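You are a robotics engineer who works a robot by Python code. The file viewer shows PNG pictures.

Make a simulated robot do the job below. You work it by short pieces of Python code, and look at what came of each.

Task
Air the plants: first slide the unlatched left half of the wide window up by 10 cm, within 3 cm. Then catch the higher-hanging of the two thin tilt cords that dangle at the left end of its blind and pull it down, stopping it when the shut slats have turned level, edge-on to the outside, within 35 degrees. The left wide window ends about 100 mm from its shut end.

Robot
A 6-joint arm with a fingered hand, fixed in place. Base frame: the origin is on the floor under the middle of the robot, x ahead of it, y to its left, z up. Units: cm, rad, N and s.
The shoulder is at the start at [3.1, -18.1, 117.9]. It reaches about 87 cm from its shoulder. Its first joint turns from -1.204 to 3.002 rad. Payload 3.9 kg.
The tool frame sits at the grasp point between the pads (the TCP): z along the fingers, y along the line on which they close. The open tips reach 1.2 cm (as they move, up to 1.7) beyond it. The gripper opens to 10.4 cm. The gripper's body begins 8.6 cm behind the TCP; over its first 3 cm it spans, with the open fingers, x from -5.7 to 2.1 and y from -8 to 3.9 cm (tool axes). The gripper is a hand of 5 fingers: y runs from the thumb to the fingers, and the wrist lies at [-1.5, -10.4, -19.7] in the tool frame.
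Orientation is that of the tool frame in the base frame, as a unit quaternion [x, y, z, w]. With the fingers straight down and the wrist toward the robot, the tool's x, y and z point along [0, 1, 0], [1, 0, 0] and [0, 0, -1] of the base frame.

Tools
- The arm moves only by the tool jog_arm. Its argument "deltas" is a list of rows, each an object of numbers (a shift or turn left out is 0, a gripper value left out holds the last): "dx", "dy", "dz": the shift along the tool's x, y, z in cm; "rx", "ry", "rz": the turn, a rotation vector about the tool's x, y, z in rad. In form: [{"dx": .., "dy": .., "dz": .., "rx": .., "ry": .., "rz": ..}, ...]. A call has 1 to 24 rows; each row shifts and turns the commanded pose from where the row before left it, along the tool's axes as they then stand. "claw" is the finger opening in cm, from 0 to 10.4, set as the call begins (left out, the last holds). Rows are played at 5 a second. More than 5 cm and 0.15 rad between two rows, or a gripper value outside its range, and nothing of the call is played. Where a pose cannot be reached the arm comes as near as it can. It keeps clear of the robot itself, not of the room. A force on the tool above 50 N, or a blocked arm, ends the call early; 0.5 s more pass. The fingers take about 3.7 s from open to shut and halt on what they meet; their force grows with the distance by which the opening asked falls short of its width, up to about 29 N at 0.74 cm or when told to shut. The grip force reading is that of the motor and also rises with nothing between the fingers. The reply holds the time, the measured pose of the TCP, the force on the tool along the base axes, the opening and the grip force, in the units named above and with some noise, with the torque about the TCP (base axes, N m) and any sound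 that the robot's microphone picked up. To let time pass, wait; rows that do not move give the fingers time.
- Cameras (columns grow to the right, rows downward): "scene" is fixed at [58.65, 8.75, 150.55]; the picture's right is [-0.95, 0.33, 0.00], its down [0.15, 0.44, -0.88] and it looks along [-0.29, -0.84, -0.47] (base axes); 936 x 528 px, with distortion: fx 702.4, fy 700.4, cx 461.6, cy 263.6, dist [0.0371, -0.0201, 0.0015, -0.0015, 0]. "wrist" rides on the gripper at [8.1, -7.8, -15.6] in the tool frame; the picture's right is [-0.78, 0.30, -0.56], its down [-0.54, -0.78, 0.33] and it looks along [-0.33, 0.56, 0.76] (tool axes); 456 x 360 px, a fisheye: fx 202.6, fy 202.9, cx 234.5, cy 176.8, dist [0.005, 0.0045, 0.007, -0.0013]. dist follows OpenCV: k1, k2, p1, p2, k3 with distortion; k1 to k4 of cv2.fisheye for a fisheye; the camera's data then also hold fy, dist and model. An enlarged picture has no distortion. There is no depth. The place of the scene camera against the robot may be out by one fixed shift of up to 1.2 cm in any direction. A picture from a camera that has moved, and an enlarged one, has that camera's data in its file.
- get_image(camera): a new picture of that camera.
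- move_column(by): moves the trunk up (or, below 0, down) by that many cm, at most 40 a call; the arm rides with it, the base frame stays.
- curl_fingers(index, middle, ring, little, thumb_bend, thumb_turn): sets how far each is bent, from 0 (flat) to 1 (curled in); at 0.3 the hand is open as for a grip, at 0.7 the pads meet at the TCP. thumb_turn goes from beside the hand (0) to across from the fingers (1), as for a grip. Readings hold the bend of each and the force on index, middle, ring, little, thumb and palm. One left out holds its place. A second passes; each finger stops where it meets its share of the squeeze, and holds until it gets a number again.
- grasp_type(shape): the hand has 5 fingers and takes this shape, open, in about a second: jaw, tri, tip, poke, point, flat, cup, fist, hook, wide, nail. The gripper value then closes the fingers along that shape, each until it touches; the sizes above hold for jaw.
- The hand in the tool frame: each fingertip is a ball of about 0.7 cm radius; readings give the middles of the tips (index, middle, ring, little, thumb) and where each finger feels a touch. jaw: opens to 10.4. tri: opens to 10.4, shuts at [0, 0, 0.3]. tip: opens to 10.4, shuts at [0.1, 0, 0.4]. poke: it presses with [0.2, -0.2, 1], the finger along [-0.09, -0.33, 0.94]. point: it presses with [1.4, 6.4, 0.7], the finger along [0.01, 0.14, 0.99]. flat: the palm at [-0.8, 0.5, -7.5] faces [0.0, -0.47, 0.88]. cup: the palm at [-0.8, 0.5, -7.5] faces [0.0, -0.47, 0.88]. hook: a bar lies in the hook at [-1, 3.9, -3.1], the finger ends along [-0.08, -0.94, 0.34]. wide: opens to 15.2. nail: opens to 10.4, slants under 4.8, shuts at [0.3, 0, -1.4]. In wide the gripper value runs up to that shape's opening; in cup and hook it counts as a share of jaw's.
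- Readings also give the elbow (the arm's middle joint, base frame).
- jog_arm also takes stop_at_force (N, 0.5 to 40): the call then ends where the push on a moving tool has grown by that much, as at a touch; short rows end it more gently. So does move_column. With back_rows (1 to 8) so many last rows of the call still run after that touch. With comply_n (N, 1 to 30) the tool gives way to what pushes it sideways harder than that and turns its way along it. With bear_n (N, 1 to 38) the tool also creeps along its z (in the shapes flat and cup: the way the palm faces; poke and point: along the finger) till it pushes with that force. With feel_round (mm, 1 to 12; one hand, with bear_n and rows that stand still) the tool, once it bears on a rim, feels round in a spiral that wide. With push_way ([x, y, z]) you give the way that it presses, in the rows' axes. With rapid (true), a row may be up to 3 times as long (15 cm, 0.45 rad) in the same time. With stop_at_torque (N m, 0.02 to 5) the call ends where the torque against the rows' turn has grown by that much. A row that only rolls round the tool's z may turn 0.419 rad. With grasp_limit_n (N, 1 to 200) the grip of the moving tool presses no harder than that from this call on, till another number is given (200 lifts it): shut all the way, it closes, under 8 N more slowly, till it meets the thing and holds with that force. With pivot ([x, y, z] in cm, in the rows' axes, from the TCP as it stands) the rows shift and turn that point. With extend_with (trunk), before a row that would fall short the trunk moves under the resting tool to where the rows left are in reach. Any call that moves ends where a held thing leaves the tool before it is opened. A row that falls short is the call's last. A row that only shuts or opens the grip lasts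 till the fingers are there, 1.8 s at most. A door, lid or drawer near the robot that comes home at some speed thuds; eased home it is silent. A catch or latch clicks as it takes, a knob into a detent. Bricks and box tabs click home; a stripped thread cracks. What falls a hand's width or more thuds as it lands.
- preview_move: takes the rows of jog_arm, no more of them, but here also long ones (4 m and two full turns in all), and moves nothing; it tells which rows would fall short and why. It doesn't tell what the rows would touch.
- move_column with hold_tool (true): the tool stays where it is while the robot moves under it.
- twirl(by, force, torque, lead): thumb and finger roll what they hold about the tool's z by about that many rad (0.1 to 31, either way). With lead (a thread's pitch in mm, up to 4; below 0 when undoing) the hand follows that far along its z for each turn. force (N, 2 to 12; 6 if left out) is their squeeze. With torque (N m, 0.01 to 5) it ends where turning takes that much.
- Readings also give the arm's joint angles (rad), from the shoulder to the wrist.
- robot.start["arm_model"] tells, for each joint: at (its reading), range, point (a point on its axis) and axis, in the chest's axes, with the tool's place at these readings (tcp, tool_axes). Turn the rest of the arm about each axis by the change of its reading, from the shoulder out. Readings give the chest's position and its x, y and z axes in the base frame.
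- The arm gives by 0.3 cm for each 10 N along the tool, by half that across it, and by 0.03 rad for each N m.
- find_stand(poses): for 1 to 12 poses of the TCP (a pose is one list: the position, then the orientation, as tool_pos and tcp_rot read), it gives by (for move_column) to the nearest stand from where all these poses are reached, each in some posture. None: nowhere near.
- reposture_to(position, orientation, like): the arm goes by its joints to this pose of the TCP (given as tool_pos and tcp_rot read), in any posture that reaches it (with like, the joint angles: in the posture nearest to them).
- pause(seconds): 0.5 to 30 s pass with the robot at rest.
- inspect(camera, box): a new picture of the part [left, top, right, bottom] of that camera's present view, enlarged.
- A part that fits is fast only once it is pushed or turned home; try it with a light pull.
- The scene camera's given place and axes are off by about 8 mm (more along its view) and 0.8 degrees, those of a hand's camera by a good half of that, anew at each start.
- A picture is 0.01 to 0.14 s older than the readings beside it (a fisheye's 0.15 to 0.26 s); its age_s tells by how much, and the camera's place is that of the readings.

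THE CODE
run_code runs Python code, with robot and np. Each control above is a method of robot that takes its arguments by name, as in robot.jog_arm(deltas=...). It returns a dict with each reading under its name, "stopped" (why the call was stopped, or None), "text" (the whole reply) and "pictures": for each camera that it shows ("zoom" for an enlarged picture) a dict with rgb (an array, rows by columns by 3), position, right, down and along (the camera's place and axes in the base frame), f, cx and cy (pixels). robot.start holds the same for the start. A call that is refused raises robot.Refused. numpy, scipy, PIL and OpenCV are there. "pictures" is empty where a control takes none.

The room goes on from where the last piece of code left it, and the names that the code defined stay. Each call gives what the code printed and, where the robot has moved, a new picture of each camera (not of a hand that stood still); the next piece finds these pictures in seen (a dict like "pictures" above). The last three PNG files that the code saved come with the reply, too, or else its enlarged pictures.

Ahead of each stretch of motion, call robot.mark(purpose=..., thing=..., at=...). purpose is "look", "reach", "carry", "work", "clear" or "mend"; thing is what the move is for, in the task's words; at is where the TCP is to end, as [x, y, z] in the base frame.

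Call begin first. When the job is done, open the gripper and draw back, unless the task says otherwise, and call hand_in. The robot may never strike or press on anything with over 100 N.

Request:
begin()

```text
The code runs in /workdir/runs/start0.
t: 0.0
tool_pos: [35.46, -49.64, 125.32]
tcp_rot: [0.707, 0.707, 0.0, -0.001]
wrist_force: [0.4, 0.2, 0.3]
moment: [0.02, 0.02, 0.0]
opening: 10.39
finger_force: 0.1
shape: jaw
bend: [0.3, 0.3, 0.3, 0.3, 0.3, 0.97]
finger forces: [0.0, 0.0, 0.0, 0.0, 0.0, 0.1]
fingertips: [[0.59, 5.74, 0.25], [-1.14, 5.95, 0.41], [-2.79, 5.92, 0.1], [-4.32, 5.73, -1.93], [0.02, -5.8, 0.2]]
joint angles: [0.812, 1.789, 0.0, 1.866, 1.803, -1.592, 0.284]
elbow: [0.35, -50.19, 125.1]
trunk travel left (down, up): [-28.6, 17.2]
chest position: [-0.97, -0.57, 118.03]
chest axes: [[0.9969, 0.0005, -0.0787], [-0.0002, 1.0, 0.0042], [0.0787, -0.0042, 0.9969]]
at 0 s; pictures: scene, wrist
```

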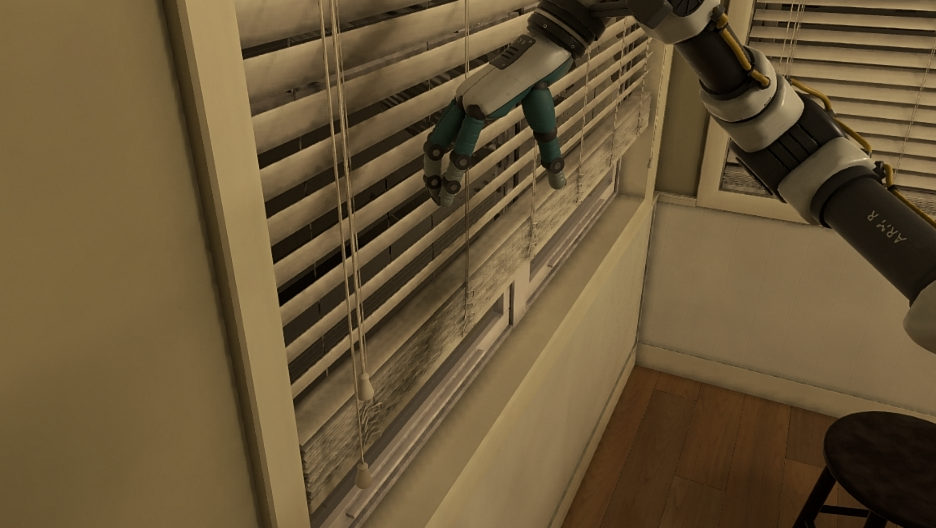

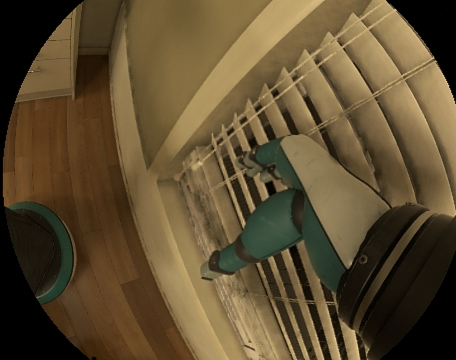

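```python
import json
s=robot.start
for k,v in s.items():
    if k=='pictures':
        for c,p in v.items():
            print(c,{kk:(vv if kk!='rgb' else vv.shape) for kk,vv in p.items()})
    else: print(k,v)
```

```text
stopped None
text t: 0.0
tool_pos: [35.46, -49.64, 125.32]
tcp_rot: [0.707, 0.707, 0.0, -0.001]
wrist_force: [0.4, 0.2, 0.3]
moment: [0.02, 0.02, 0.0]
opening: 10.39
finger_force: 0.1
shape: jaw
bend: [0.3, 0.3, 0.3, 0.3, 0.3, 0.97]
finger forces: [0.0, 0.0, 0.0, 0.0, 0.0, 0.1]
fingertips: [[0.59, 5.74, 0.25], [-1.14, 5.95, 0.41], [-2.79, 5.92, 0.1], [-4.32, 5.73, -1.93], [0.02, -5.8, 0.2]]
joint angles: [0.812, 1.789, 0.0, 1.866, 1.803, -1.592, 0.284]
elbow: [0.35, -50.19, 125.1]
trunk travel left (down, up): [-28.6, 17.2]
chest position: [-0.97, -0.57, 118.03]
chest axes: [[0.9969, 0.0005, -0.0787], [-0.0002, 1.0, 0.0042], [0.0787, -0.0042, 0.9969]]
t 0.0
tool_pos [35.46, -49.64, 125.32]
tcp_rot [0.707, 0.707, 0.0, -0.001]
wrist_force [0.4, 0.2, 0.3]
moment [0.02, 0.02, 0.0]
opening 10.39
finger_force 0.1
shape jaw
bend [0.3, 0.3, 0.3, 0.3, 0.3, 0.97]
finger forces [0.0, 0.0, 0.0, 0.0, 0.0, 0.1]
fingertips [[0.59, 5.74, 0.25], [-1.14, 5.95, 0.41], [-2.79, 5.92, 0.1], [-4.32, 5.73, -1.93], [0.02, -5.8, 0.2]]
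joint angles [0.812, 1.789, 0.0, 1.866, 1.803, -1.592, 0.284]
elbow [0.35, -50.19, 125.1]
trunk travel left (down, up) [-28.6, 17.2]
chest position [-0.97, -0.57, 118.03]
chest axes [[0.9969, 0.0005, -0.0787], [-0.0002, 1.0, 0.0042], [0.0787, -0.0042, 0.9969]]
scene {'position': array([ 58.65,   8.75, 150.55]), 'right': array([-0.9454,  0.3258,  0.    ]), 'down': array([ 0.1526,  0.4429, -0.8835]), 'along': array([-0.2879, -0.8353, -0.4684]), 'f': 702.4, 'cx': 461.6, 'cy': 263.6, 'fy': 700.4, 'dist': array([ 0.0371, -0.0201,  0.0015, -0.0015,  0.    ]), 'model': 'radial', 'age_s': 0.112, 'rgb': (528, 936, 3)}
wrist {'position': array([ 27.57, -41.56, 140.85]), 'right': array([ 0.2958, -0.7767,  0.5561]), 'down': array([-0.7772, -0.5341, -0.3326]), 'along': array([ 0.5554, -0.3338, -0.7617]), 'f': 202.6, 'cx': 234.5, 'cy': 176.8, 'fy': 202.9, 'dist': array([ 0.005 ,  0.0045,  0.007 , -0.0013]), 'model': 'fisheye', 'age_s': 0.234, 'rgb': (360, 456, 3)}
arm_model {'at': [0.81123, 1.78966, 0.0, 1.86506, 1.80275, -1.59139, 0.28501], 'range': [[-1.15192, 2.96706], [-0.40143, 2.56563], [0.0, 0.0], [0.03491, 2.51327], [-2.86234, 2.86234], [-2.00713, 2.00713], [-3.00197, 3.00197]], 'point': [[3.97, -10.66, 0.15], [3.97, -17.63, 0.18], [2.4, -27.32, 1.71], [0.8, -49.91, 7.43], [7.78, -49.92, 14.8], [23.6, -49.96, 29.38], [27.25, -49.99, 25.26]], 'axis': [[-0.0003, -1.0, 0.0042], [-0.6885, -0.0028, -0.7252], [0.0, 0.0, 0.0], [-0.7078, 0.2202, 0.6712], [0.7047, 0.2855, 0.6495], [0.21, -0.9584, 0.1935], [0.663, -0.0059, -0.7486]], 'slides': [False, False, False, False, False, False, False], 'tcp': [35.57, -48.6, 10.53], 'tool_axes': [[0.0005, 1.0, -0.0074], [0.9969, 0.0001, 0.079], [0.079, -0.0074, -0.9968]]}
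at 0 s; pictures: none, as the robot has not moved
```

```python
from PIL import Image
def zoom(cam,box,name):
    r=robot.inspect(camera=cam,box=box)
    p=r['pictures']['zoom']
    Image.fromarray(p['rgb']).save(name)
    print({kk:(vv if kk!='rgb' else vv.shape) for kk,vv in p.items()})
    return p
z1=zoom('scene',[280,260,600,528],'z1.png')
z2=zoom('scene',[300,350,420,528],'z2.png')
z3=zoom('scene',[440,130,680,350],'z3.png')
```

```text
{'position': array([ 58.65,   8.75, 150.55]), 'right': array([-0.9454,  0.3258,  0.    ]), 'down': array([ 0.1526,  0.4429, -0.8835]), 'along': array([-0.2879, -0.8353, -0.4684]), 'f': 1382.9, 'cx': 509.9, 'cy': 7.1, 'age_s': 0.112, 'rgb': (526, 936, 3)}
{'position': array([ 58.65,   8.75, 150.55]), 'right': array([-0.9454,  0.3258,  0.    ]), 'down': array([ 0.1526,  0.4429, -0.8835]), 'along': array([-0.2879, -0.8353, -0.4684]), 'f': 2084.8, 'cx': 767.9, 'cy': -256.1, 'age_s': 0.112, 'rgb': (526, 936, 3)}
{'position': array([ 58.65,   8.75, 150.55]), 'right': array([-0.9454,  0.3258,  0.    ]), 'down': array([ 0.1526,  0.4429, -0.8835]), 'along': array([-0.2879, -0.8353, -0.4684]), 'f': 1674.7, 'cx': 233.7, 'cy': 319.2, 'age_s': 0.112, 'rgb': (526, 936, 3)}
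at 0 s; pictures: z1.png, z2.png, z3.png
```

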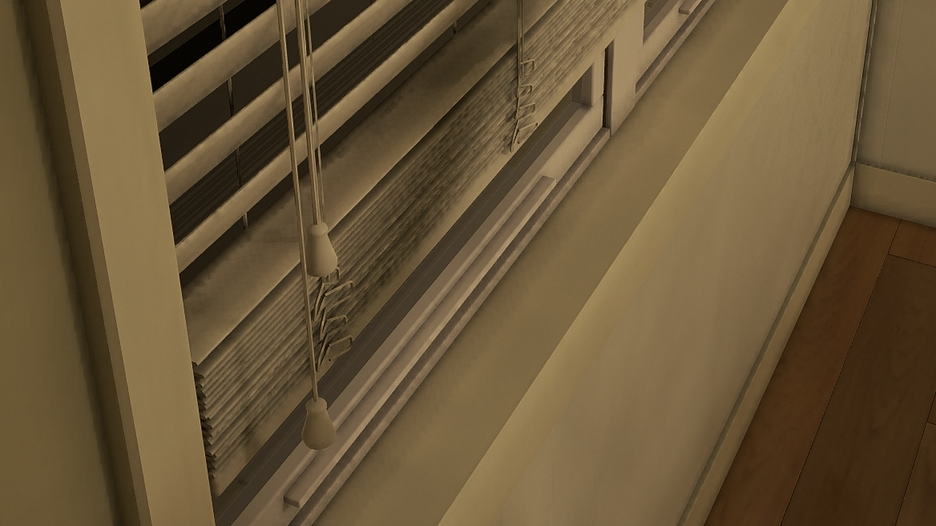

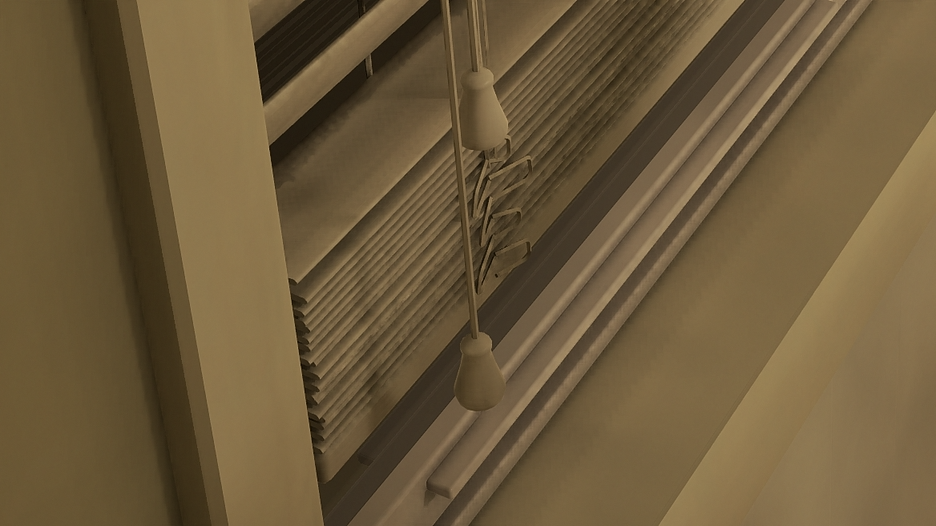

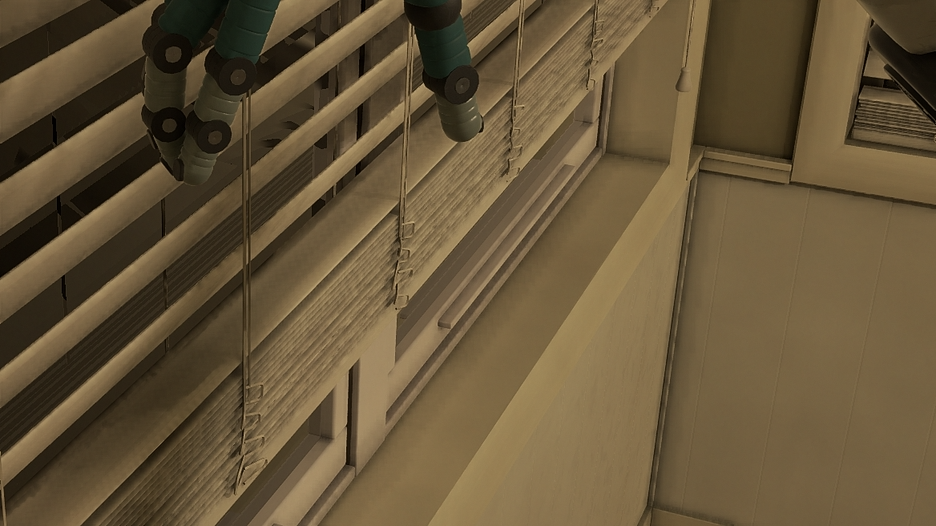

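```python
w1=zoom('wrist',[130,110,290,300],'z1.png')
w2=zoom('wrist',[170,130,240,200],'z2.png')
im=robot.start['pictures']['wrist']['rgb']
Image.fromarray(im).resize((456*3,360*3),Image.LANCZOS).save('z3.png')
```

```text
{'position': array([ 27.57, -41.56, 140.85]), 'right': array([ 0.2958, -0.7767,  0.5561]), 'down': array([-0.7772, -0.5341, -0.3326]), 'along': array([ 0.5554, -0.3338, -0.7617]), 'f': 397.5, 'cx': 294.2, 'cy': 149.2, 'age_s': 0.234, 'rgb': (456, 456, 3)}
{'position': array([ 27.57, -41.56, 140.85]), 'right': array([ 0.2958, -0.7767,  0.5561]), 'down': array([-0.7772, -0.5341, -0.3326]), 'along': array([ 0.5554, -0.3338, -0.7617]), 'f': 1255.1, 'cx': 421.0, 'cy': 305.8, 'age_s': 0.234, 'rgb': (456, 456, 3)}
at 0 s; pictures: z1.png, z2.png, z3.png
```

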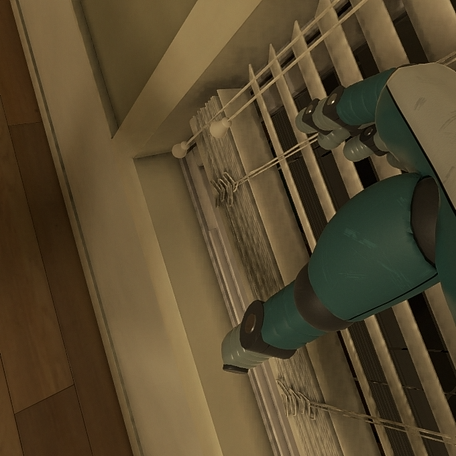

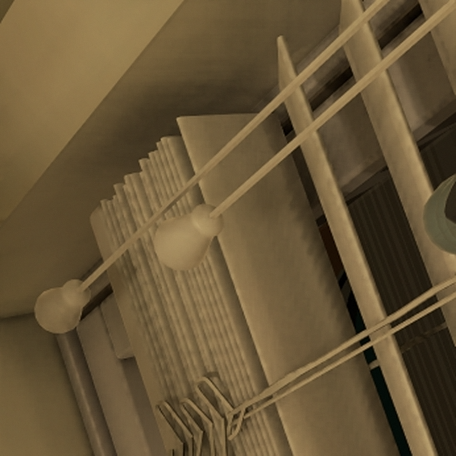

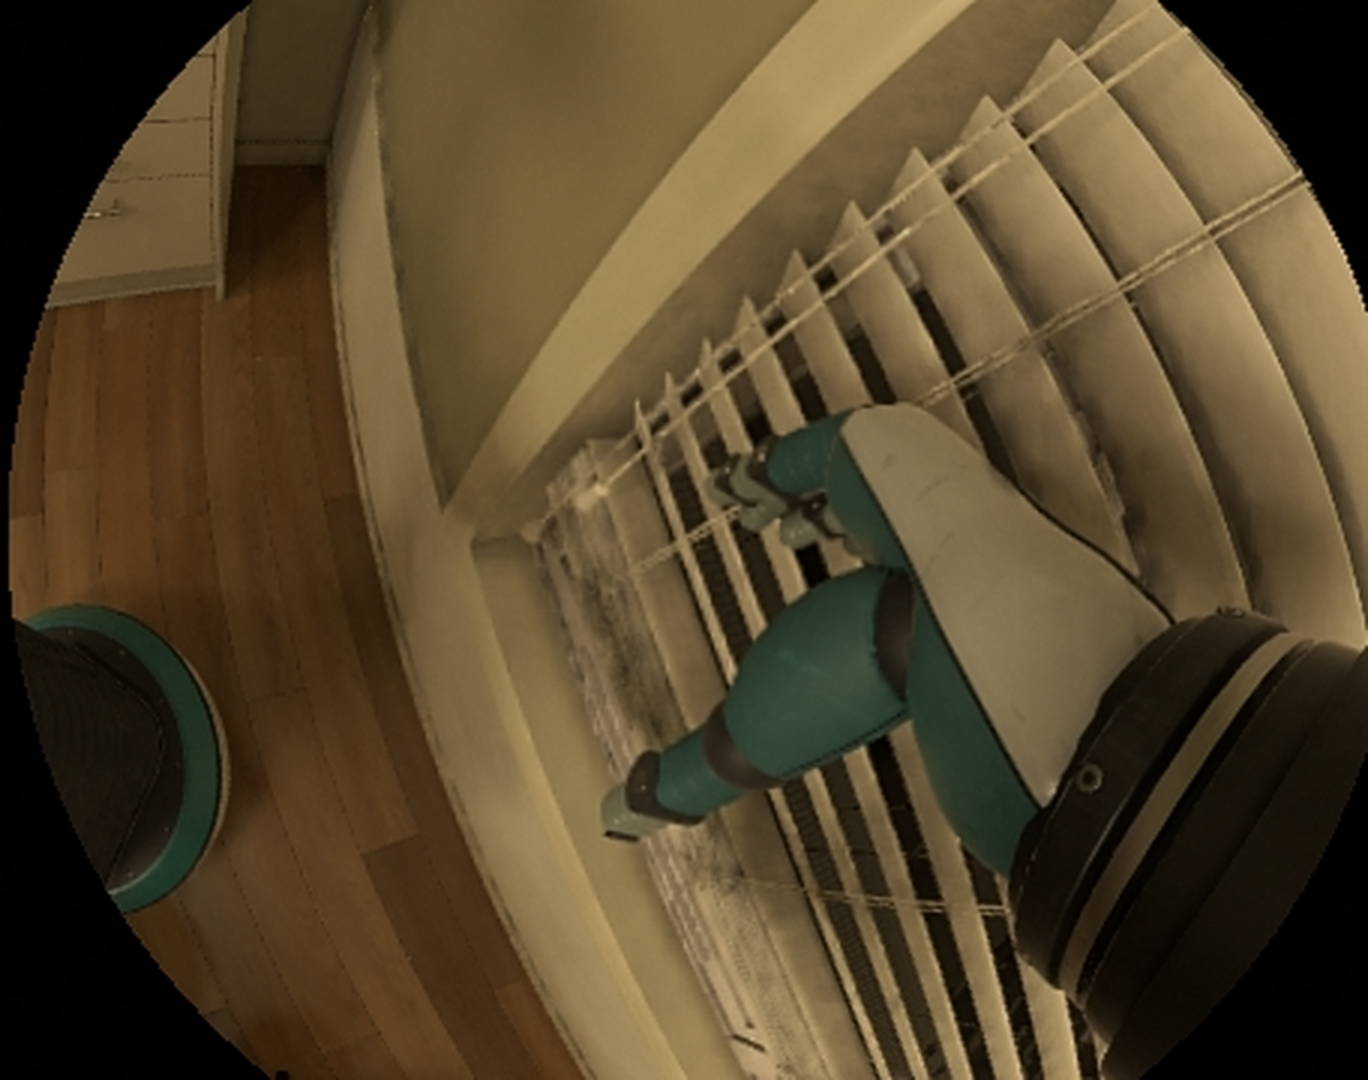

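```python
import cv2
from scipy.spatial.transform import Rotation as Rot
np.set_printoptions(precision=2,suppress=True,linewidth=150)
def ray(p,u,v):
    f=p['f'];fy=p.get('fy',f)
    K=np.array([[f,0,p['cx']],[0,fy,p['cy']],[0,0,1.]])
    if p.get('model')=='fisheye':
        xy=cv2.fisheye.undistortPoints(np.array([[[u,v]]],float),K,np.array(p['dist'],float))[0,0]
    elif p.get('model')=='radial':
        xy=cv2.undistortPoints(np.array([[[u,v]]],float),K,np.array(p['dist'],float))[0,0]
    else: xy=[(u-p['cx'])/f,(v-p['cy'])/fy]
    d=np.array(p['along'])+xy[0]*np.array(p['right'])+xy[1]*np.array(p['down'])
    return np.array(p['position'],float),d/np.linalg.norm(d)
def proj(p,X):
    X=np.atleast_2d(X)-np.array(p['position'])
    c=np.stack([X@p['right'],X@p['down'],X@p['along']],1)
    f=p['f'];fy=p.get('fy',f)
    K=np.array([[f,0,p['cx']],[0,fy,p['cy']],[0,0,1.]])
    if p.get('model')=='fisheye':
        return cv2.fisheye.projectPoints(c[None],np.zeros(3),np.zeros(3),K,np.array(p['dist'],float))[0][0]
    if p.get('model')=='radial':
        return cv2.projectPoints(c,np.zeros(3),np.zeros(3),K,np.array(p['dist'],float))[0][:,0]
    return np.stack([c[:,0]/c[:,2]*f+p['cx'],c[:,1]/c[:,2]*fy+p['cy']],1)
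def tri(*rays):
    A=np.zeros((3,3));b=np.zeros(3)
    for o,d in rays:
        M=np.eye(3)-np.outer(d,d);A+=M;b+=M@o
    X=np.linalg.solve(A,b)
    return X,[round(float(np.linalg.norm(np.cross(X-o,d))),2) for o,d in rays]
print('hi tassel',tri(ray(z2,483,128),ray(w2,181,243)))
print('hi tassel top',tri(ray(z2,478,72),ray(w2,212,216)))
print('lo tassel',tri(ray(z2,479,388),ray(w2,58,311)))
print('lo tassel top',tri(ray(z2,476,336),ray(w2,80,289)))
print('rail end',tri(ray(z2,450,490),ray(w2,117,358)))
print('stack top corner',tri(ray(z2,297,283),ray(w2,177,118)))
# wall direction from horizontal lines
def hdir(p,a,b):
    n=np.cross(ray(p,*a)[1],ray(p,*b)[1]);d=np.cross(n,[0,0,1]);d/=np.linalg.norm(d);return d,np.degrees(np.arctan2(d[1],d[0]))
print(hdir(z1,(438,525),(787,0)))
print(hdir(z1,(298,503),(555,179)))
print(hdir(z1,(196,367),(556,0)))
print(hdir(w1,(134,158),(222,455)))
print(hdir(w1,(0,15),(133,455)))
```

```text
hi tassel (array([ 49.5 , -47.97, 105.86]), [0.17, 0.17])
hi tassel top (array([ 49.5 , -48.  , 108.19]), [0.16, 0.16])
lo tassel (array([ 50.54, -46.99,  95.11]), [0.14, 0.14])
lo tassel top (array([ 50.5 , -46.96,  97.64]), [0.17, 0.17])
rail end (array([ 52.45, -50.38,  88.15]), [1.38, 1.38])
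stack top corner (array([ 56.3 , -46.33, 102.34]), [0.11, 0.11])
(array([ 0.71,  0.71, -0.  ]), np.float64(45.09384995808865))
(array([ 0.71,  0.71, -0.  ]), np.float64(44.9977698591588))
(array([ 0.71,  0.71, -0.  ]), np.float64(45.13665174134388))
(array([ 0.71,  0.71, -0.  ]), np.float64(44.938480249716214))
(array([ 0.68,  0.73, -0.  ]), np.float64(46.89993228312524))
at 0 s; pictures: none, as the robot has not moved
```

```python
c=np.sqrt(.5)
W=np.array([[c,-c,0],[c,c,0],[0,0,1]]) # rows n,u,z
def toW(X): return W@np.array(X,float)
def toB(X): return W.T@np.array(X,float)
def enh(p,name,scale=1,lo=0.5,hi=99.7):
    a=p['rgb'].astype(float)
    l,h=np.percentile(a,lo,axis=(0,1)),np.percentile(a,hi,axis=(0,1))
    a=np.clip((a-l)/(h-l),0,1)*255
    im=Image.fromarray(a.astype(np.uint8))
    if scale!=1: im=im.resize((im.width*scale,im.height*scale),Image.LANCZOS)
    im.save(name)
def zoom(cam,box,name,scale=1):
    p=robot.inspect(camera=cam,box=box)['pictures']['zoom'];enh(p,name,scale);return p
z4=zoom('scene',[300,460,420,528],'z1.png')
z5=zoom('scene',[420,280,560,370],'z2.png')
w3=zoom('wrist',[150,160,220,230],'z3.png',2)
```

```text
at 0 s; pictures: z1.png, z2.png, z3.png
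```

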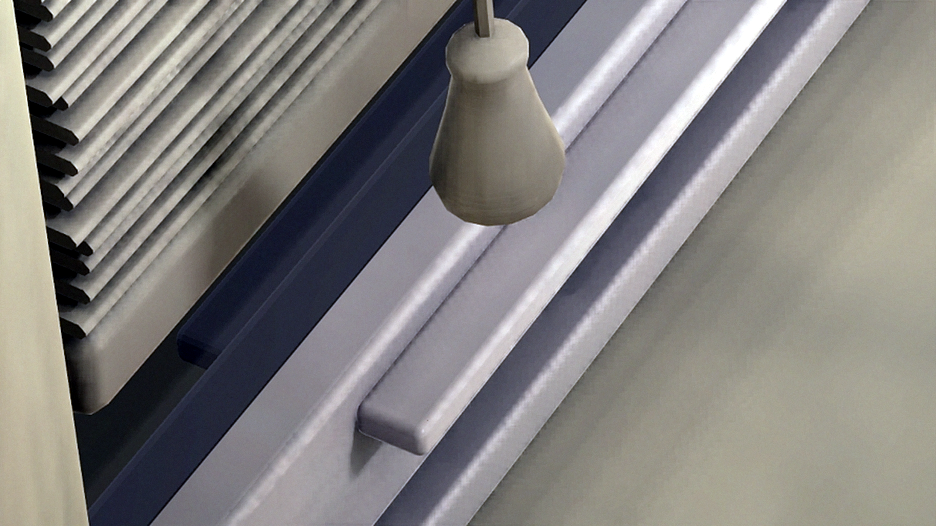

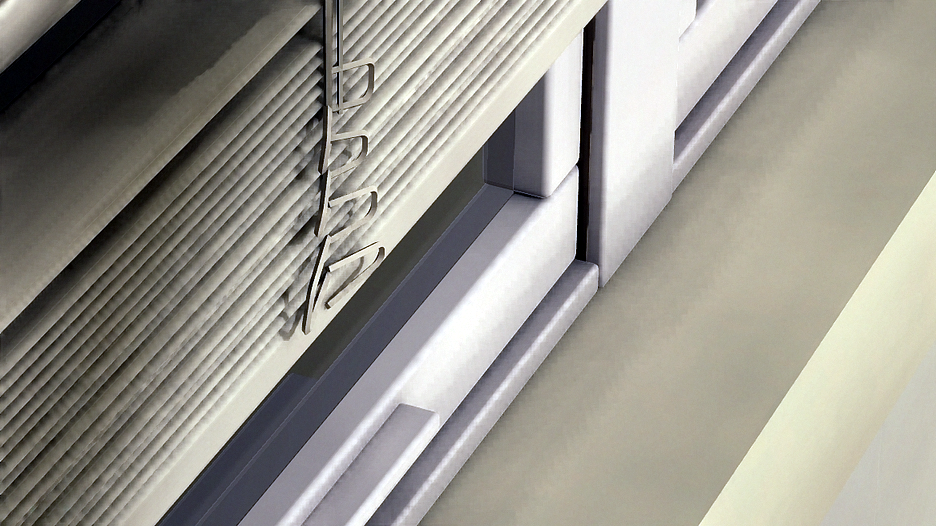

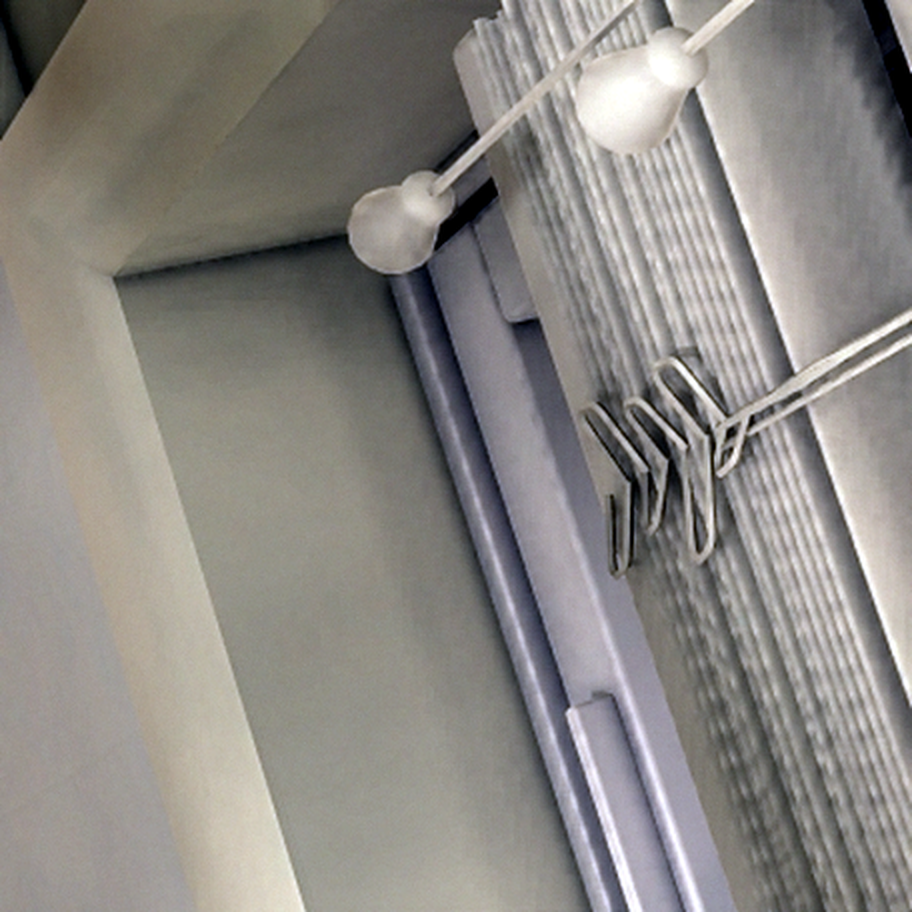

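```python
def T(name,*rays):
    X,e=tri(*rays);print(name,X,toW(X),e);return toW(X)
def onplane(r,ax,val):
    o,d=toW(r[0]),toW(r[1]);return o+d*(val-o[ax])/d[ax]
a=T('rail front top left',ray(z4,424,431),ray(w3,571/2,711/2))
b=T('rail back top left',ray(z4,361,405),ray(w3,612/2,698/2))
T('blind bottom left',ray(z4,92,413),ray(w3,455/2,55/2))
print('rail front bottom',onplane(ray(z4,422,456),0,a[0]))
print('rail back bottom',onplane(ray(z4,360,430),0,b[0]))
print('rail right front top',onplane(ray(z5,438,413),2,a[2]))
print('rail right back top',onplane(ray(z5,401,403),2,a[2]))
print('sash bottom right',onplane(ray(z5,575,259),0,b[0]))
print('sash rail top right',onplane(ray(z5,577,166),0,b[0]))
w4=zoom('wrist',[190,270,290,360],'z3.png',2)
w5=zoom('wrist',[160,200,250,290],'z2.png',2)
```

```text
rail front top left [ 50.18 -60.4   76.  ] [78.19 -7.22 76.  ] [0.12, 0.12]
rail back top left [ 51.11 -61.35  75.98] [79.52 -7.24 75.98] [0.12, 0.12]
blind bottom left [ 56.28 -46.52  92.88] [72.69  6.9  92.88] [0.1, 0.1]
rail front bottom [78.19 -7.26 75.27]
rail back bottom [79.52 -7.3  75.23]
rail right front top [ 78.07 -49.89  76.  ]
rail right back top [ 79.34 -49.87  76.  ]
sash bottom right [ 79.52 -64.83  72.65]
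sash rail top right [ 79.52 -64.69  76.53]
at 0 s; pictures: z3.png, z2.png
```

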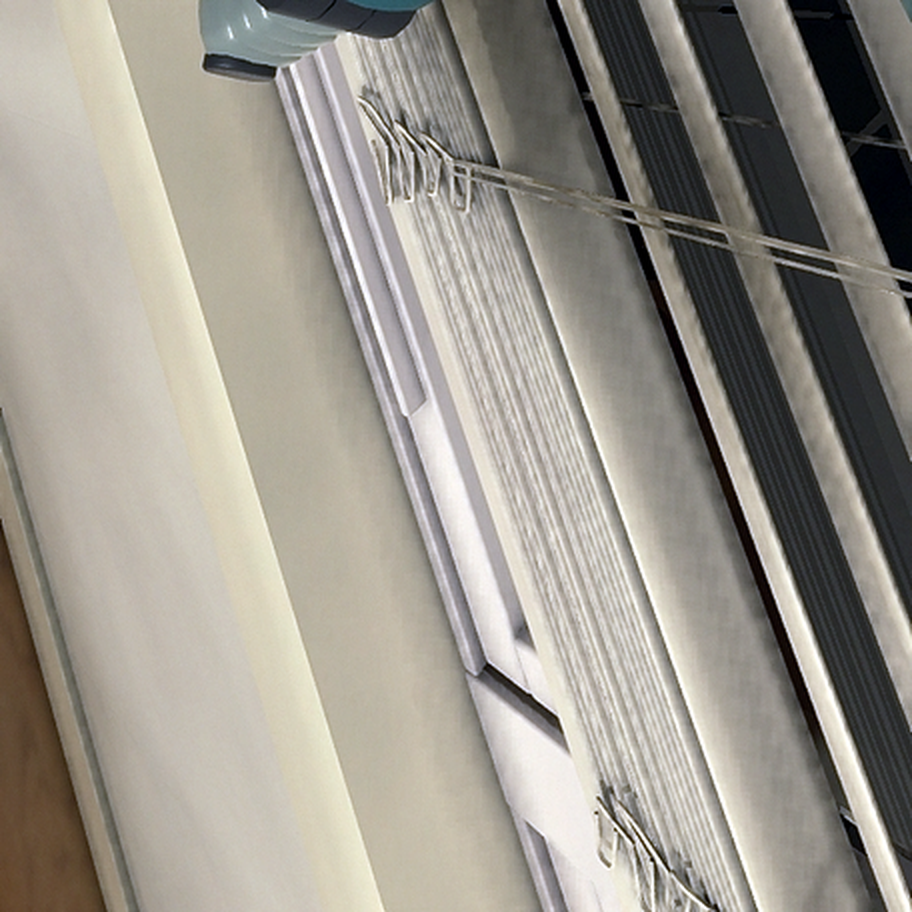

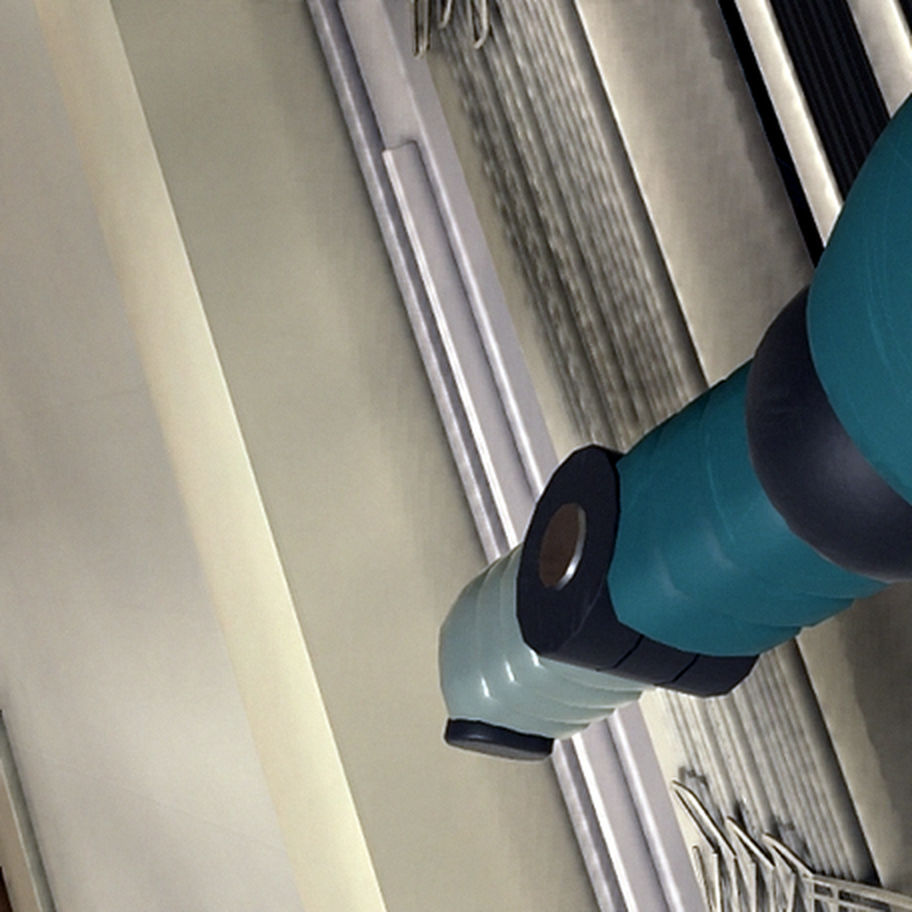

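```python
a2=T('rail front top right',ray(z5,438,413),ray(w4,408/2,416/2))
b2=T('rail back top right',ray(z5,401,403),ray(w4,427/2,399/2))
T('sash bottom right',ray(z5,577,260),ray(w4,486/2,663/2))
T('frame top front right',ray(z5,597,266),ray(w4,473/2,672/2))
s=T('frame bottom front right',ray(z5,599,288),ray(w4,466/2,672/2))
T('stile bottom',ray(z5,545,197),ray(w4,516/2,639/2))
for zz in (s[2],71.3):
    print('sill corner left',onplane(ray(w3,117/2,277/2),2,zz))
    print('sill back left',onplane(ray(w3,390/2,285/2),2,zz))
    print('sill edge scene',onplane(ray(z5,712,525),2,zz),onplane(ray(z5,935,172),2,zz))
    print('sill back scene',onplane(ray(z4,468,525),2,zz))
    print('sill edge w',onplane(ray(w4,379/2,911/2),2,zz))
sc=robot.start['pictures']['scene'];wr=robot.start['pictures']['wrist']
print('floor wall',onplane(ray(sc,636,364),2,0),onplane(ray(sc,562,527),2,0))
print('floor wall w',onplane(ray(w1,133,455),2,0),onplane(ray(w1,0,15),2,0))
# own fingertips as a check of the cameras
def RT(r): return Rot.from_quat(r['tcp_rot']).as_matrix(),np.array(r['tool_pos'])
R0,P0=RT(robot.start)
tips=np.array(robot.start['fingertips'])@R0.T+P0
print(proj(z3,tips)); print(proj(w1,tips)); print(proj(w5,tips)*2)
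```

```text
rail front top right [ 20.55 -89.65  76.85] [ 77.93 -48.86  76.85] [0.31, 0.31]
rail back top right [ 21.46 -90.61  76.83] [ 79.24 -48.9   76.83] [0.35, 0.35]
sash bottom right [  11.27 -100.75   73.79] [ 79.21 -63.27  73.79] [0.38, 0.38]
frame top front right [ 10.9  -99.8   74.02] [ 78.28 -62.86  74.02] [0.35, 0.35]
frame bottom front right [  10.46 -100.6    72.55] [ 78.53 -63.74  72.55] [0.37, 0.37]
stile bottom [ 13.41 -98.67  78.01] [ 79.25 -60.29  78.01] [0.37, 0.37]
sill corner left [70.73  8.81 72.55]
sill back left [78.5   6.99 72.55]
sill edge scene [ 69.75 -52.62  72.55] [ 70.1  -76.02  72.55]
sill back scene [78.13 -8.29 72.55]
sill edge w [ 70.84 -68.27  72.55]
sill corner left [71.13  9.15 71.3 ]
sill back left [79.04  7.3  71.3 ]
sill edge scene [ 70.3  -54.22  71.3 ] [ 70.66 -78.    71.3 ]
sill back scene [78.81 -9.18 71.3 ]
sill edge w [ 71.24 -69.34  71.3 ]
floor wall [  69.47 -165.69    0.  ] [ 69.69 -84.19   0.  ]
floor wall w [ 70.29 -57.34   0.  ] [65.54 85.88  0.  ]
[[173.8  171.75]
 [155.98 160.16]
 [144.84 138.24]
 [137.44  78.  ]
 [437.32 129.53]]
[[313.44 125.06]
 [335.57 140.06]
 [359.77 153.91]
 [403.89 159.37]
 [247.36 347.86]]
[[ 829.47 -296.47]
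 [ 923.39 -232.8 ]
 [1026.09 -174.  ]
 [1213.39 -150.83]
 [ 549.    649.23]]
at 0 s; pictures: none, as the robot has not moved
```

```python
from scipy.optimize import least_squares
am=robot.start['arm_model']
q0=np.array(am['at']);pts=np.array(am['point']);axs=np.array(am['axis']);rng=np.array(am['range'])
def fk(q,rd):
    R=np.eye(3);t=np.zeros(3);J=[]
    for i in range(7):
        J.append(R@pts[i]+t)
        if i==2: continue
        Ri=Rot.from_rotvec(axs[i]/np.linalg.norm(axs[i])*(q[i]-q0[i])).as_matrix()
        t=t+R@(pts[i]-Ri@pts[i]);R=R@Ri
    C=np.array(rd['chest axes']).T;cp=np.array(rd['chest position'])
    P=C@(R@np.array(am['tcp'])+t)+cp
    Rt=C@R@np.array(am['tool_axes']).T
    return Rot.from_matrix(Rt).as_matrix(),P,np.array(J)@C.T+cp
cur=robot.start
print(fk(cur['joint angles'],cur))
idx=[0,1,3,4,5,6]
def ik(R,P,qi,rd):
    def f(x):
        q=np.zeros(7);q[idx]=x
        R2,P2,_=fk(q,rd)
        return np.r_[P2-P,30*Rot.from_matrix(R2@R.T).as_rotvec()]
    x0=np.clip(np.array(qi)[idx],rng[idx,0]+1e-3,rng[idx,1]-1e-3)
    s=least_squares(f,x0,bounds=(rng[idx,0],rng[idx,1]))
    q=np.zeros(7);q[idx]=s.x
    return q,np.linalg.norm(s.fun)
def allik(R,P,rd,n=40):
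    out=[];rs=np.random.RandomState(0)
    for k in range(n):
        q,e=ik(R,P,rs.uniform(rng[:,0],rng[:,1]),rd)
        if e<0.05 and not any(np.abs(q-o).max()<0.05 for o in out): out.append(q)
    return out
def frameW(z,y):
    z=np.array(z,float);z/=np.linalg.norm(z);y=np.array(y,float);y-=z*(y@z);y/=np.linalg.norm(y)
    return W.T@np.stack([np.cross(y,z),y,z],1)
Rup=frameW([1,0,0],[0,0,-1])
for Pw in ([66,-28,82],[78.4,-28,80],[78.4,-28,91],[78.4,-20,80]):
    print(Pw)
    for q in allik(Rup,toB(Pw),cur): print('  ',q,'elbow',toW(fk(q,cur)[2][3]))
for yaw in (0,30,45):
    a=np.radians(yaw)
    Rc=frameW([np.cos(a),np.sin(a),0],[np.sin(a),-np.cos(a),0])
    print('cord',yaw)
    for q in allik(Rc,toB([68.9,1.1,108]),cur): print('  ',q,'elbow',toW(fk(q,cur)[2][3]))
```

```text
(array([[-0.,  1.,  0.],
       [ 1.,  0., -0.],
       [-0.,  0., -1.]]), array([ 35.32, -49.16, 125.52]), array([[  3.  , -11.23, 117.82],
       [  3.01, -18.2 , 117.82],
       [  1.57, -27.9 , 119.43],
       [  0.43, -50.52, 125.15],
       [  7.97, -50.54, 131.95],
       [ 24.88, -50.62, 145.25],
       [ 28.19, -50.62, 140.85]]))
[66, -28, 82]
[78.4, -28, 80]
   [-0.5   1.43  0.    1.26 -2.8   0.34  1.54] elbow [ 38.06 -34.   112.18]
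   [-0.51  1.16  0.    1.3  -0.16 -0.37 -1.35] elbow [ 32.95 -35.65 105.1 ]
[78.4, -28, 91]
[78.4, -20, 80]
   [-0.22  1.24  0.    1.35 -2.75  0.56  1.21] elbow [ 36.87 -33.13 106.65]
   [-0.23  0.95  0.    1.43 -0.   -0.62 -1.8 ] elbow [ 31.92 -32.    98.69]
cord 0
   [ 0.43  0.45  0.    2.08  2.07  1.69 -0.8 ] elbow [ 34.37 -11.56  90.83]
   [ 0.46  0.25  0.    1.69 -1.26 -1.48  2.64] elbow [31.2  -6.02 89.19]
cord 30
   [ 0.11  1.18  0.    2.24  2.86  1.54 -0.26] elbow [ 39.08 -30.02 105.47]
   [ 0.12  0.62  0.    2.03 -0.73 -1.22  2.71] elbow [ 31.44 -21.42  90.98]
   [-0.69  1.97  0.    2.16 -0.09 -1.7  -2.31] elbow [ 44.37 -24.57 124.93]
cord 45
at 0 s; pictures: none, as the robot has not moved
```

```python
zh=zoom('scene',[400,0,640,220],'z1.png')
zt=zoom('scene',[230,0,460,200],'z2.png')
print(proj(zh,tips))
# draw a grid of the tool's y-z plane
a=np.array(Image.open('z1.png'))
off=np.array([24,-7])*zh['f']/z3['f']
for yy in range(-14,10,2):
    for zz in range(-20,3,2):
        p=proj(zh,R0@np.array([1.2,yy,zz])+P0)[0]+off
        cv2.circle(a,tuple(int(round(v)) for v in p),2,(255,0,0) if (yy==0 or zz==0) else ((0,255,0) if zz==-10 else (255,255,0)),-1)
Image.fromarray(a[:,200:800]).resize((1200,1052),Image.LANCZOS).save('z1.png')
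```

```text
[[268.42 482.21]
 [250.55 470.58]
 [239.38 448.6 ]
 [231.95 388.18]
 [532.73 439.87]]
at 0 s; pictures: z2.png, z1.png
```

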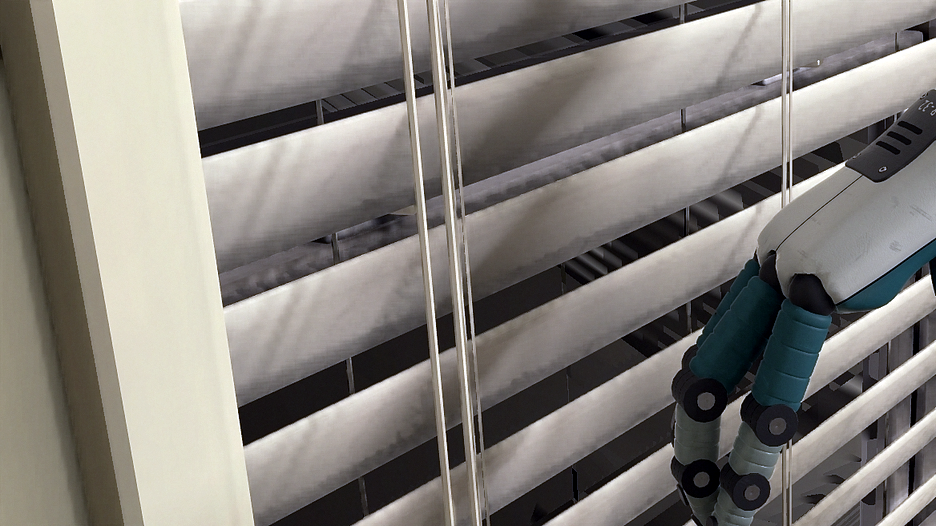

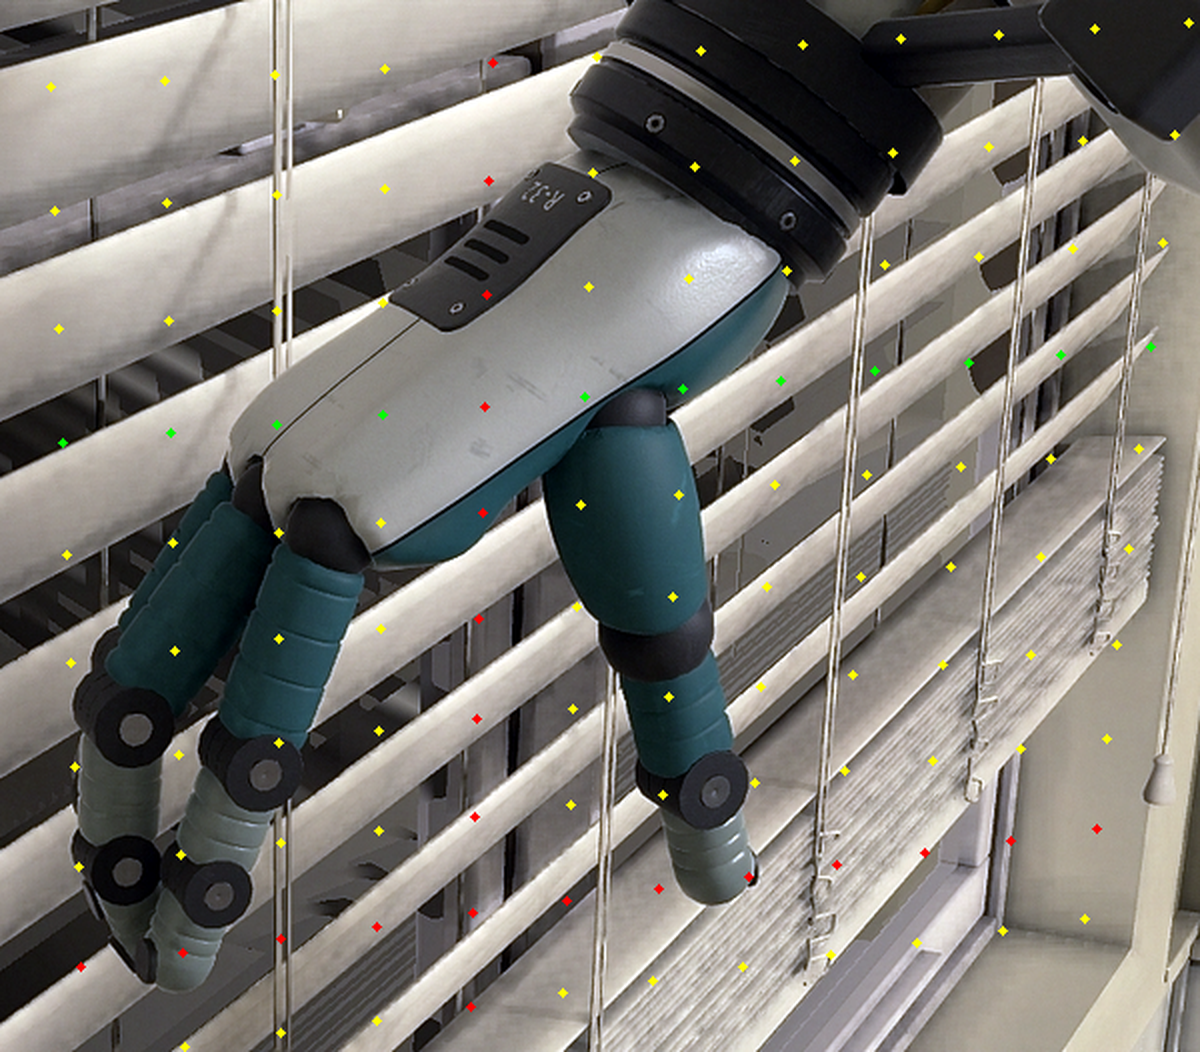

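```python
tipT=np.array([-1.1,5.9,0.3])
def sashpose(n,u,z,phi,yaw=0):
    p=np.radians(phi);a=np.radians(yaw)
    R=frameW([np.cos(p)*np.cos(a),np.cos(p)*np.sin(a),-np.sin(p)],[0,0,-1])
    return R,toB([n,u,z])-R@tipT
for phi in (-5,-10,-15):
  for u in (-14,-18,-22,-28):
    print('phi',phi,'u',u)
    q=np.array([-0.23,0.95,0,1.43,0,-0.62,-1.8])
    for n,z in ((68,77),(78.8,74.3),(78.8,79.5),(78.8,85),(66,84)):
        R,P=sashpose(n,u,z,phi)
        q,e=ik(R,P,q,cur)
        print('    ',n,z,q,round(e,2),toW(fk(q,cur)[2][3]))
```

```text
phi -5 u -14
     68 77 [-0.59  1.02  0.    1.87 -0.35 -0.92 -1.35] 0.0 [ 29.06 -36.57 102.34]
     78.8 74.3 [-0.1   0.78  0.    1.42 -0.21 -0.67 -1.83] 0.0 [ 30.65 -28.16  94.24]
     78.8 79.5 [-0.19  0.95  0.    1.59 -0.09 -0.78 -1.77] 0.0 [ 32.39 -31.38  98.42]
     78.8 85 [-0.46  1.34  0.    1.72  0.   -0.82 -1.38] 0.0 [ 36.77 -34.49 109.68]
     66 84 [-0.72  1.28  0.    2.06 -0.27 -1.17 -1.15] 3.19 [ 34.12 -36.48 109.08]
phi -5 u -18
     68 77 [-0.91  1.36  0.    1.81 -0.43 -0.92 -0.82] 0.83 [ 34.98 -36.54 111.51]
     78.8 74.3 [-0.22  0.89  0.    1.4  -0.22 -0.59 -1.68] 0.0 [ 30.93 -31.29  97.12]
     78.8 79.5 [-0.4   1.13  0.    1.56 -0.13 -0.67 -1.48] 0.0 [ 33.5  -34.63 103.98]
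     78.8 85 [-0.56  1.39  0.    1.63 -0.07 -0.74 -1.22] 2.03 [ 37.3  -34.53 111.37]
     66 84 [-0.8   1.31  0.    1.98 -0.34 -1.15 -1.02] 5.54 [ 34.29 -36.68 110.08]
phi -5 u -22
     68 77 [-0.99  1.39  0.    1.71 -0.53 -0.88 -0.65] 2.49 [ 35.28 -36.48 112.29]
     78.8 74.3 [-1.15  1.73  0.    1.37 -0.52 -0.59 -0.2 ] 1.79 [ 42.33 -29.62 116.77]
     78.8 79.5 [-0.74  1.42  0.    1.47 -0.33 -0.56 -0.86] 0.37 [ 36.96 -35.04 112.21]
     78.8 85 [-0.62  1.41  0.    1.52 -0.16 -0.64 -1.09] 3.8 [ 37.31 -34.64 111.86]
     66 84 [-0.9   1.34  0.    1.88 -0.44 -1.11 -0.85] 7.62 [ 34.59 -36.76 111.2 ]
phi -5 u -28
     68 77 [-1.13  1.43  0.    1.53 -0.71 -0.83 -0.33] 4.27 [ 35.9  -36.2  113.42]
     78.8 74.3 [-1.15  1.64  0.    1.22 -0.78 -0.49  0.01] 1.27 [ 40.67 -31.75 115.82]
     78.8 79.5 [-0.85  1.45  0.    1.25 -0.65 -0.42 -0.44] 1.95 [ 37.32 -34.91 113.12]
     78.8 85 [-0.74  1.44  0.    1.27 -0.45 -0.44 -0.7 ] 5.69 [ 37.47 -34.7  112.76]
     66 84 [-1.09  1.4   0.    1.67 -0.63 -1.04 -0.5 ] 10.01 [ 35.32 -36.58 112.93]
phi -10 u -14
     68 77 [-0.55  0.91  0.    1.82 -0.52 -0.89 -1.33] 0.0 [ 26.86 -35.97  99.72]
     78.8 74.3 [-0.12  0.75  0.    1.37 -0.44 -0.6  -1.65] 0.0 [ 29.78 -27.96  93.54]
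     78.8 79.5 [-0.21  0.9   0.    1.55 -0.29 -0.73 -1.65] 0.0 [ 31.33 -31.15  97.29]
     78.8 85 [-0.38  1.19  0.    1.7  -0.16 -0.82 -1.43] 0.0 [ 34.69 -34.46 105.4 ]
     66 84 [-0.79  1.29  0.    2.04 -0.41 -1.18 -1.03] 2.26 [ 34.   -36.77 109.69]
phi -10 u -18
     68 77 [-0.83  1.22  0.    1.79 -0.57 -0.91 -0.89] 0.0 [ 31.86 -37.8  108.42]
     78.8 74.3 [-0.22  0.86  0.    1.34 -0.47 -0.53 -1.48] 0.0 [ 30.1  -30.99  96.22]
     78.8 79.5 [-0.38  1.06  0.    1.52 -0.33 -0.65 -1.37] 0.0 [ 32.29 -34.36 102.08]
     78.8 85 [-0.62  1.39  0.    1.62 -0.26 -0.75 -1.04] 1.5 [ 37.   -34.81 111.44]
     66 84 [-0.87  1.32  0.    1.96 -0.48 -1.17 -0.89] 4.5 [ 34.28 -36.86 110.72]
phi -10 u -22
     68 77 [-1.04  1.4   0.    1.71 -0.63 -0.95 -0.55] 1.29 [ 35.36 -36.5  112.65]
     78.8 74.3 [-1.15  1.7   0.    1.4  -0.56 -0.68 -0.19] 2.89 [ 41.83 -30.31 116.47]
     78.8 79.5 [-0.96  1.57  0.    1.44 -0.53 -0.67 -0.45] 0.0 [ 39.51 -33.04 115.28]
     78.8 85 [-0.69  1.41  0.    1.5  -0.37 -0.68 -0.87] 3.21 [ 37.08 -34.88 112.  ]
     66 84 [-0.97  1.36  0.    1.86 -0.56 -1.15 -0.72] 6.46 [ 34.68 -36.84 111.8 ]
phi -10 u -28
     68 77 [-1.15  1.42  0.    1.54 -0.78 -0.91 -0.29] 2.95 [ 35.46 -36.54 113.32]
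     78.8 74.3 [-1.15  1.61  0.    1.26 -0.79 -0.6  -0.02] 2.28 [ 40.06 -32.45 115.49]
     78.8 79.5 [-0.91  1.46  0.    1.27 -0.77 -0.53 -0.3 ] 1.19 [ 37.32 -34.95 113.36]
     78.8 85 [-0.81  1.45  0.    1.28 -0.65 -0.54 -0.47] 5.03 [ 37.42 -34.8  113.03]
     66 84 [-1.15  1.42  0.    1.66 -0.71 -1.12 -0.39] 8.64 [ 35.43 -36.57 113.3 ]
phi -15 u -14
     68 77 [-0.52  0.84  0.    1.76 -0.7  -0.85 -1.27] 0.0 [ 25.21 -35.24  97.82]
     78.8 74.3 [-0.12  0.73  0.    1.29 -0.7  -0.54 -1.42] 0.0 [ 29.2  -27.7   93.02]
     78.8 79.5 [-0.21  0.86  0.    1.49 -0.5  -0.67 -1.5 ] 0.0 [ 30.42 -30.77  96.25]
     78.8 85 [-0.35  1.09  0.    1.66 -0.34 -0.8  -1.4 ] 0.0 [ 33.21 -34.06 102.69]
     66 84 [-0.85  1.31  0.    2.02 -0.52 -1.2  -0.92] 1.21 [ 34.1  -36.91 110.39]
phi -15 u -18
     68 77 [-0.71  1.03  0.    1.73 -0.73 -0.87 -0.97] 0.0 [ 28.1  -37.89 103.82]
     78.8 74.3 [-0.22  0.83  0.    1.26 -0.75 -0.49 -1.23] 0.0 [ 29.57 -30.62  95.53]
     78.8 79.5 [-0.36  1.    0.    1.46 -0.54 -0.62 -1.25] 0.0 [ 31.25 -33.91 100.39]
     78.8 85 [-0.68  1.4   0.    1.6  -0.42 -0.79 -0.87] 0.76 [ 36.86 -35.01 111.68]
     66 84 [-0.94  1.34  0.    1.94 -0.59 -1.2  -0.78] 3.34 [ 34.44 -36.91 111.37]
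phi -15 u -22
     68 77 [-1.03  1.35  0.    1.7  -0.73 -0.99 -0.52] 0.0 [ 34.24 -37.2  111.98]
     78.8 74.3 [-0.32  0.92  0.    1.21 -0.87 -0.44 -0.97] 0.0 [ 30.14 -32.97  98.29]
     78.8 79.5 [-0.54  1.16  0.    1.41 -0.65 -0.58 -0.91] 0.0 [ 32.68 -35.93 105.27]
     78.8 85 [-0.75  1.42  0.    1.49 -0.53 -0.74 -0.7 ] 2.4 [ 37.01 -35.02 112.29]
     66 84 [-1.03  1.38  0.    1.84 -0.65 -1.2  -0.62] 5.17 [ 34.85 -36.82 112.33]
phi -15 u -28
     68 77 [-1.15  1.39  0.    1.55 -0.84 -0.97 -0.27] 1.55 [ 34.68 -37.08 112.99]
     78.8 74.3 [-0.46  1.06  0.    1.08 -1.16 -0.37 -0.47] 0.0 [ 31.35 -35.19 102.35]
     78.8 79.5 [-0.96  1.47  0.    1.28 -0.83 -0.64 -0.22] 0.2 [ 37.29 -35.01 113.52]
     78.8 85 [-0.87  1.46  0.    1.29 -0.76 -0.66 -0.33] 4.11 [ 37.4  -34.87 113.28]
     66 84 [-1.15  1.39  0.    1.66 -0.78 -1.16 -0.37] 7.19 [ 34.68 -37.08 112.99]
at 0 s; pictures: none, as the robot has not moved
```

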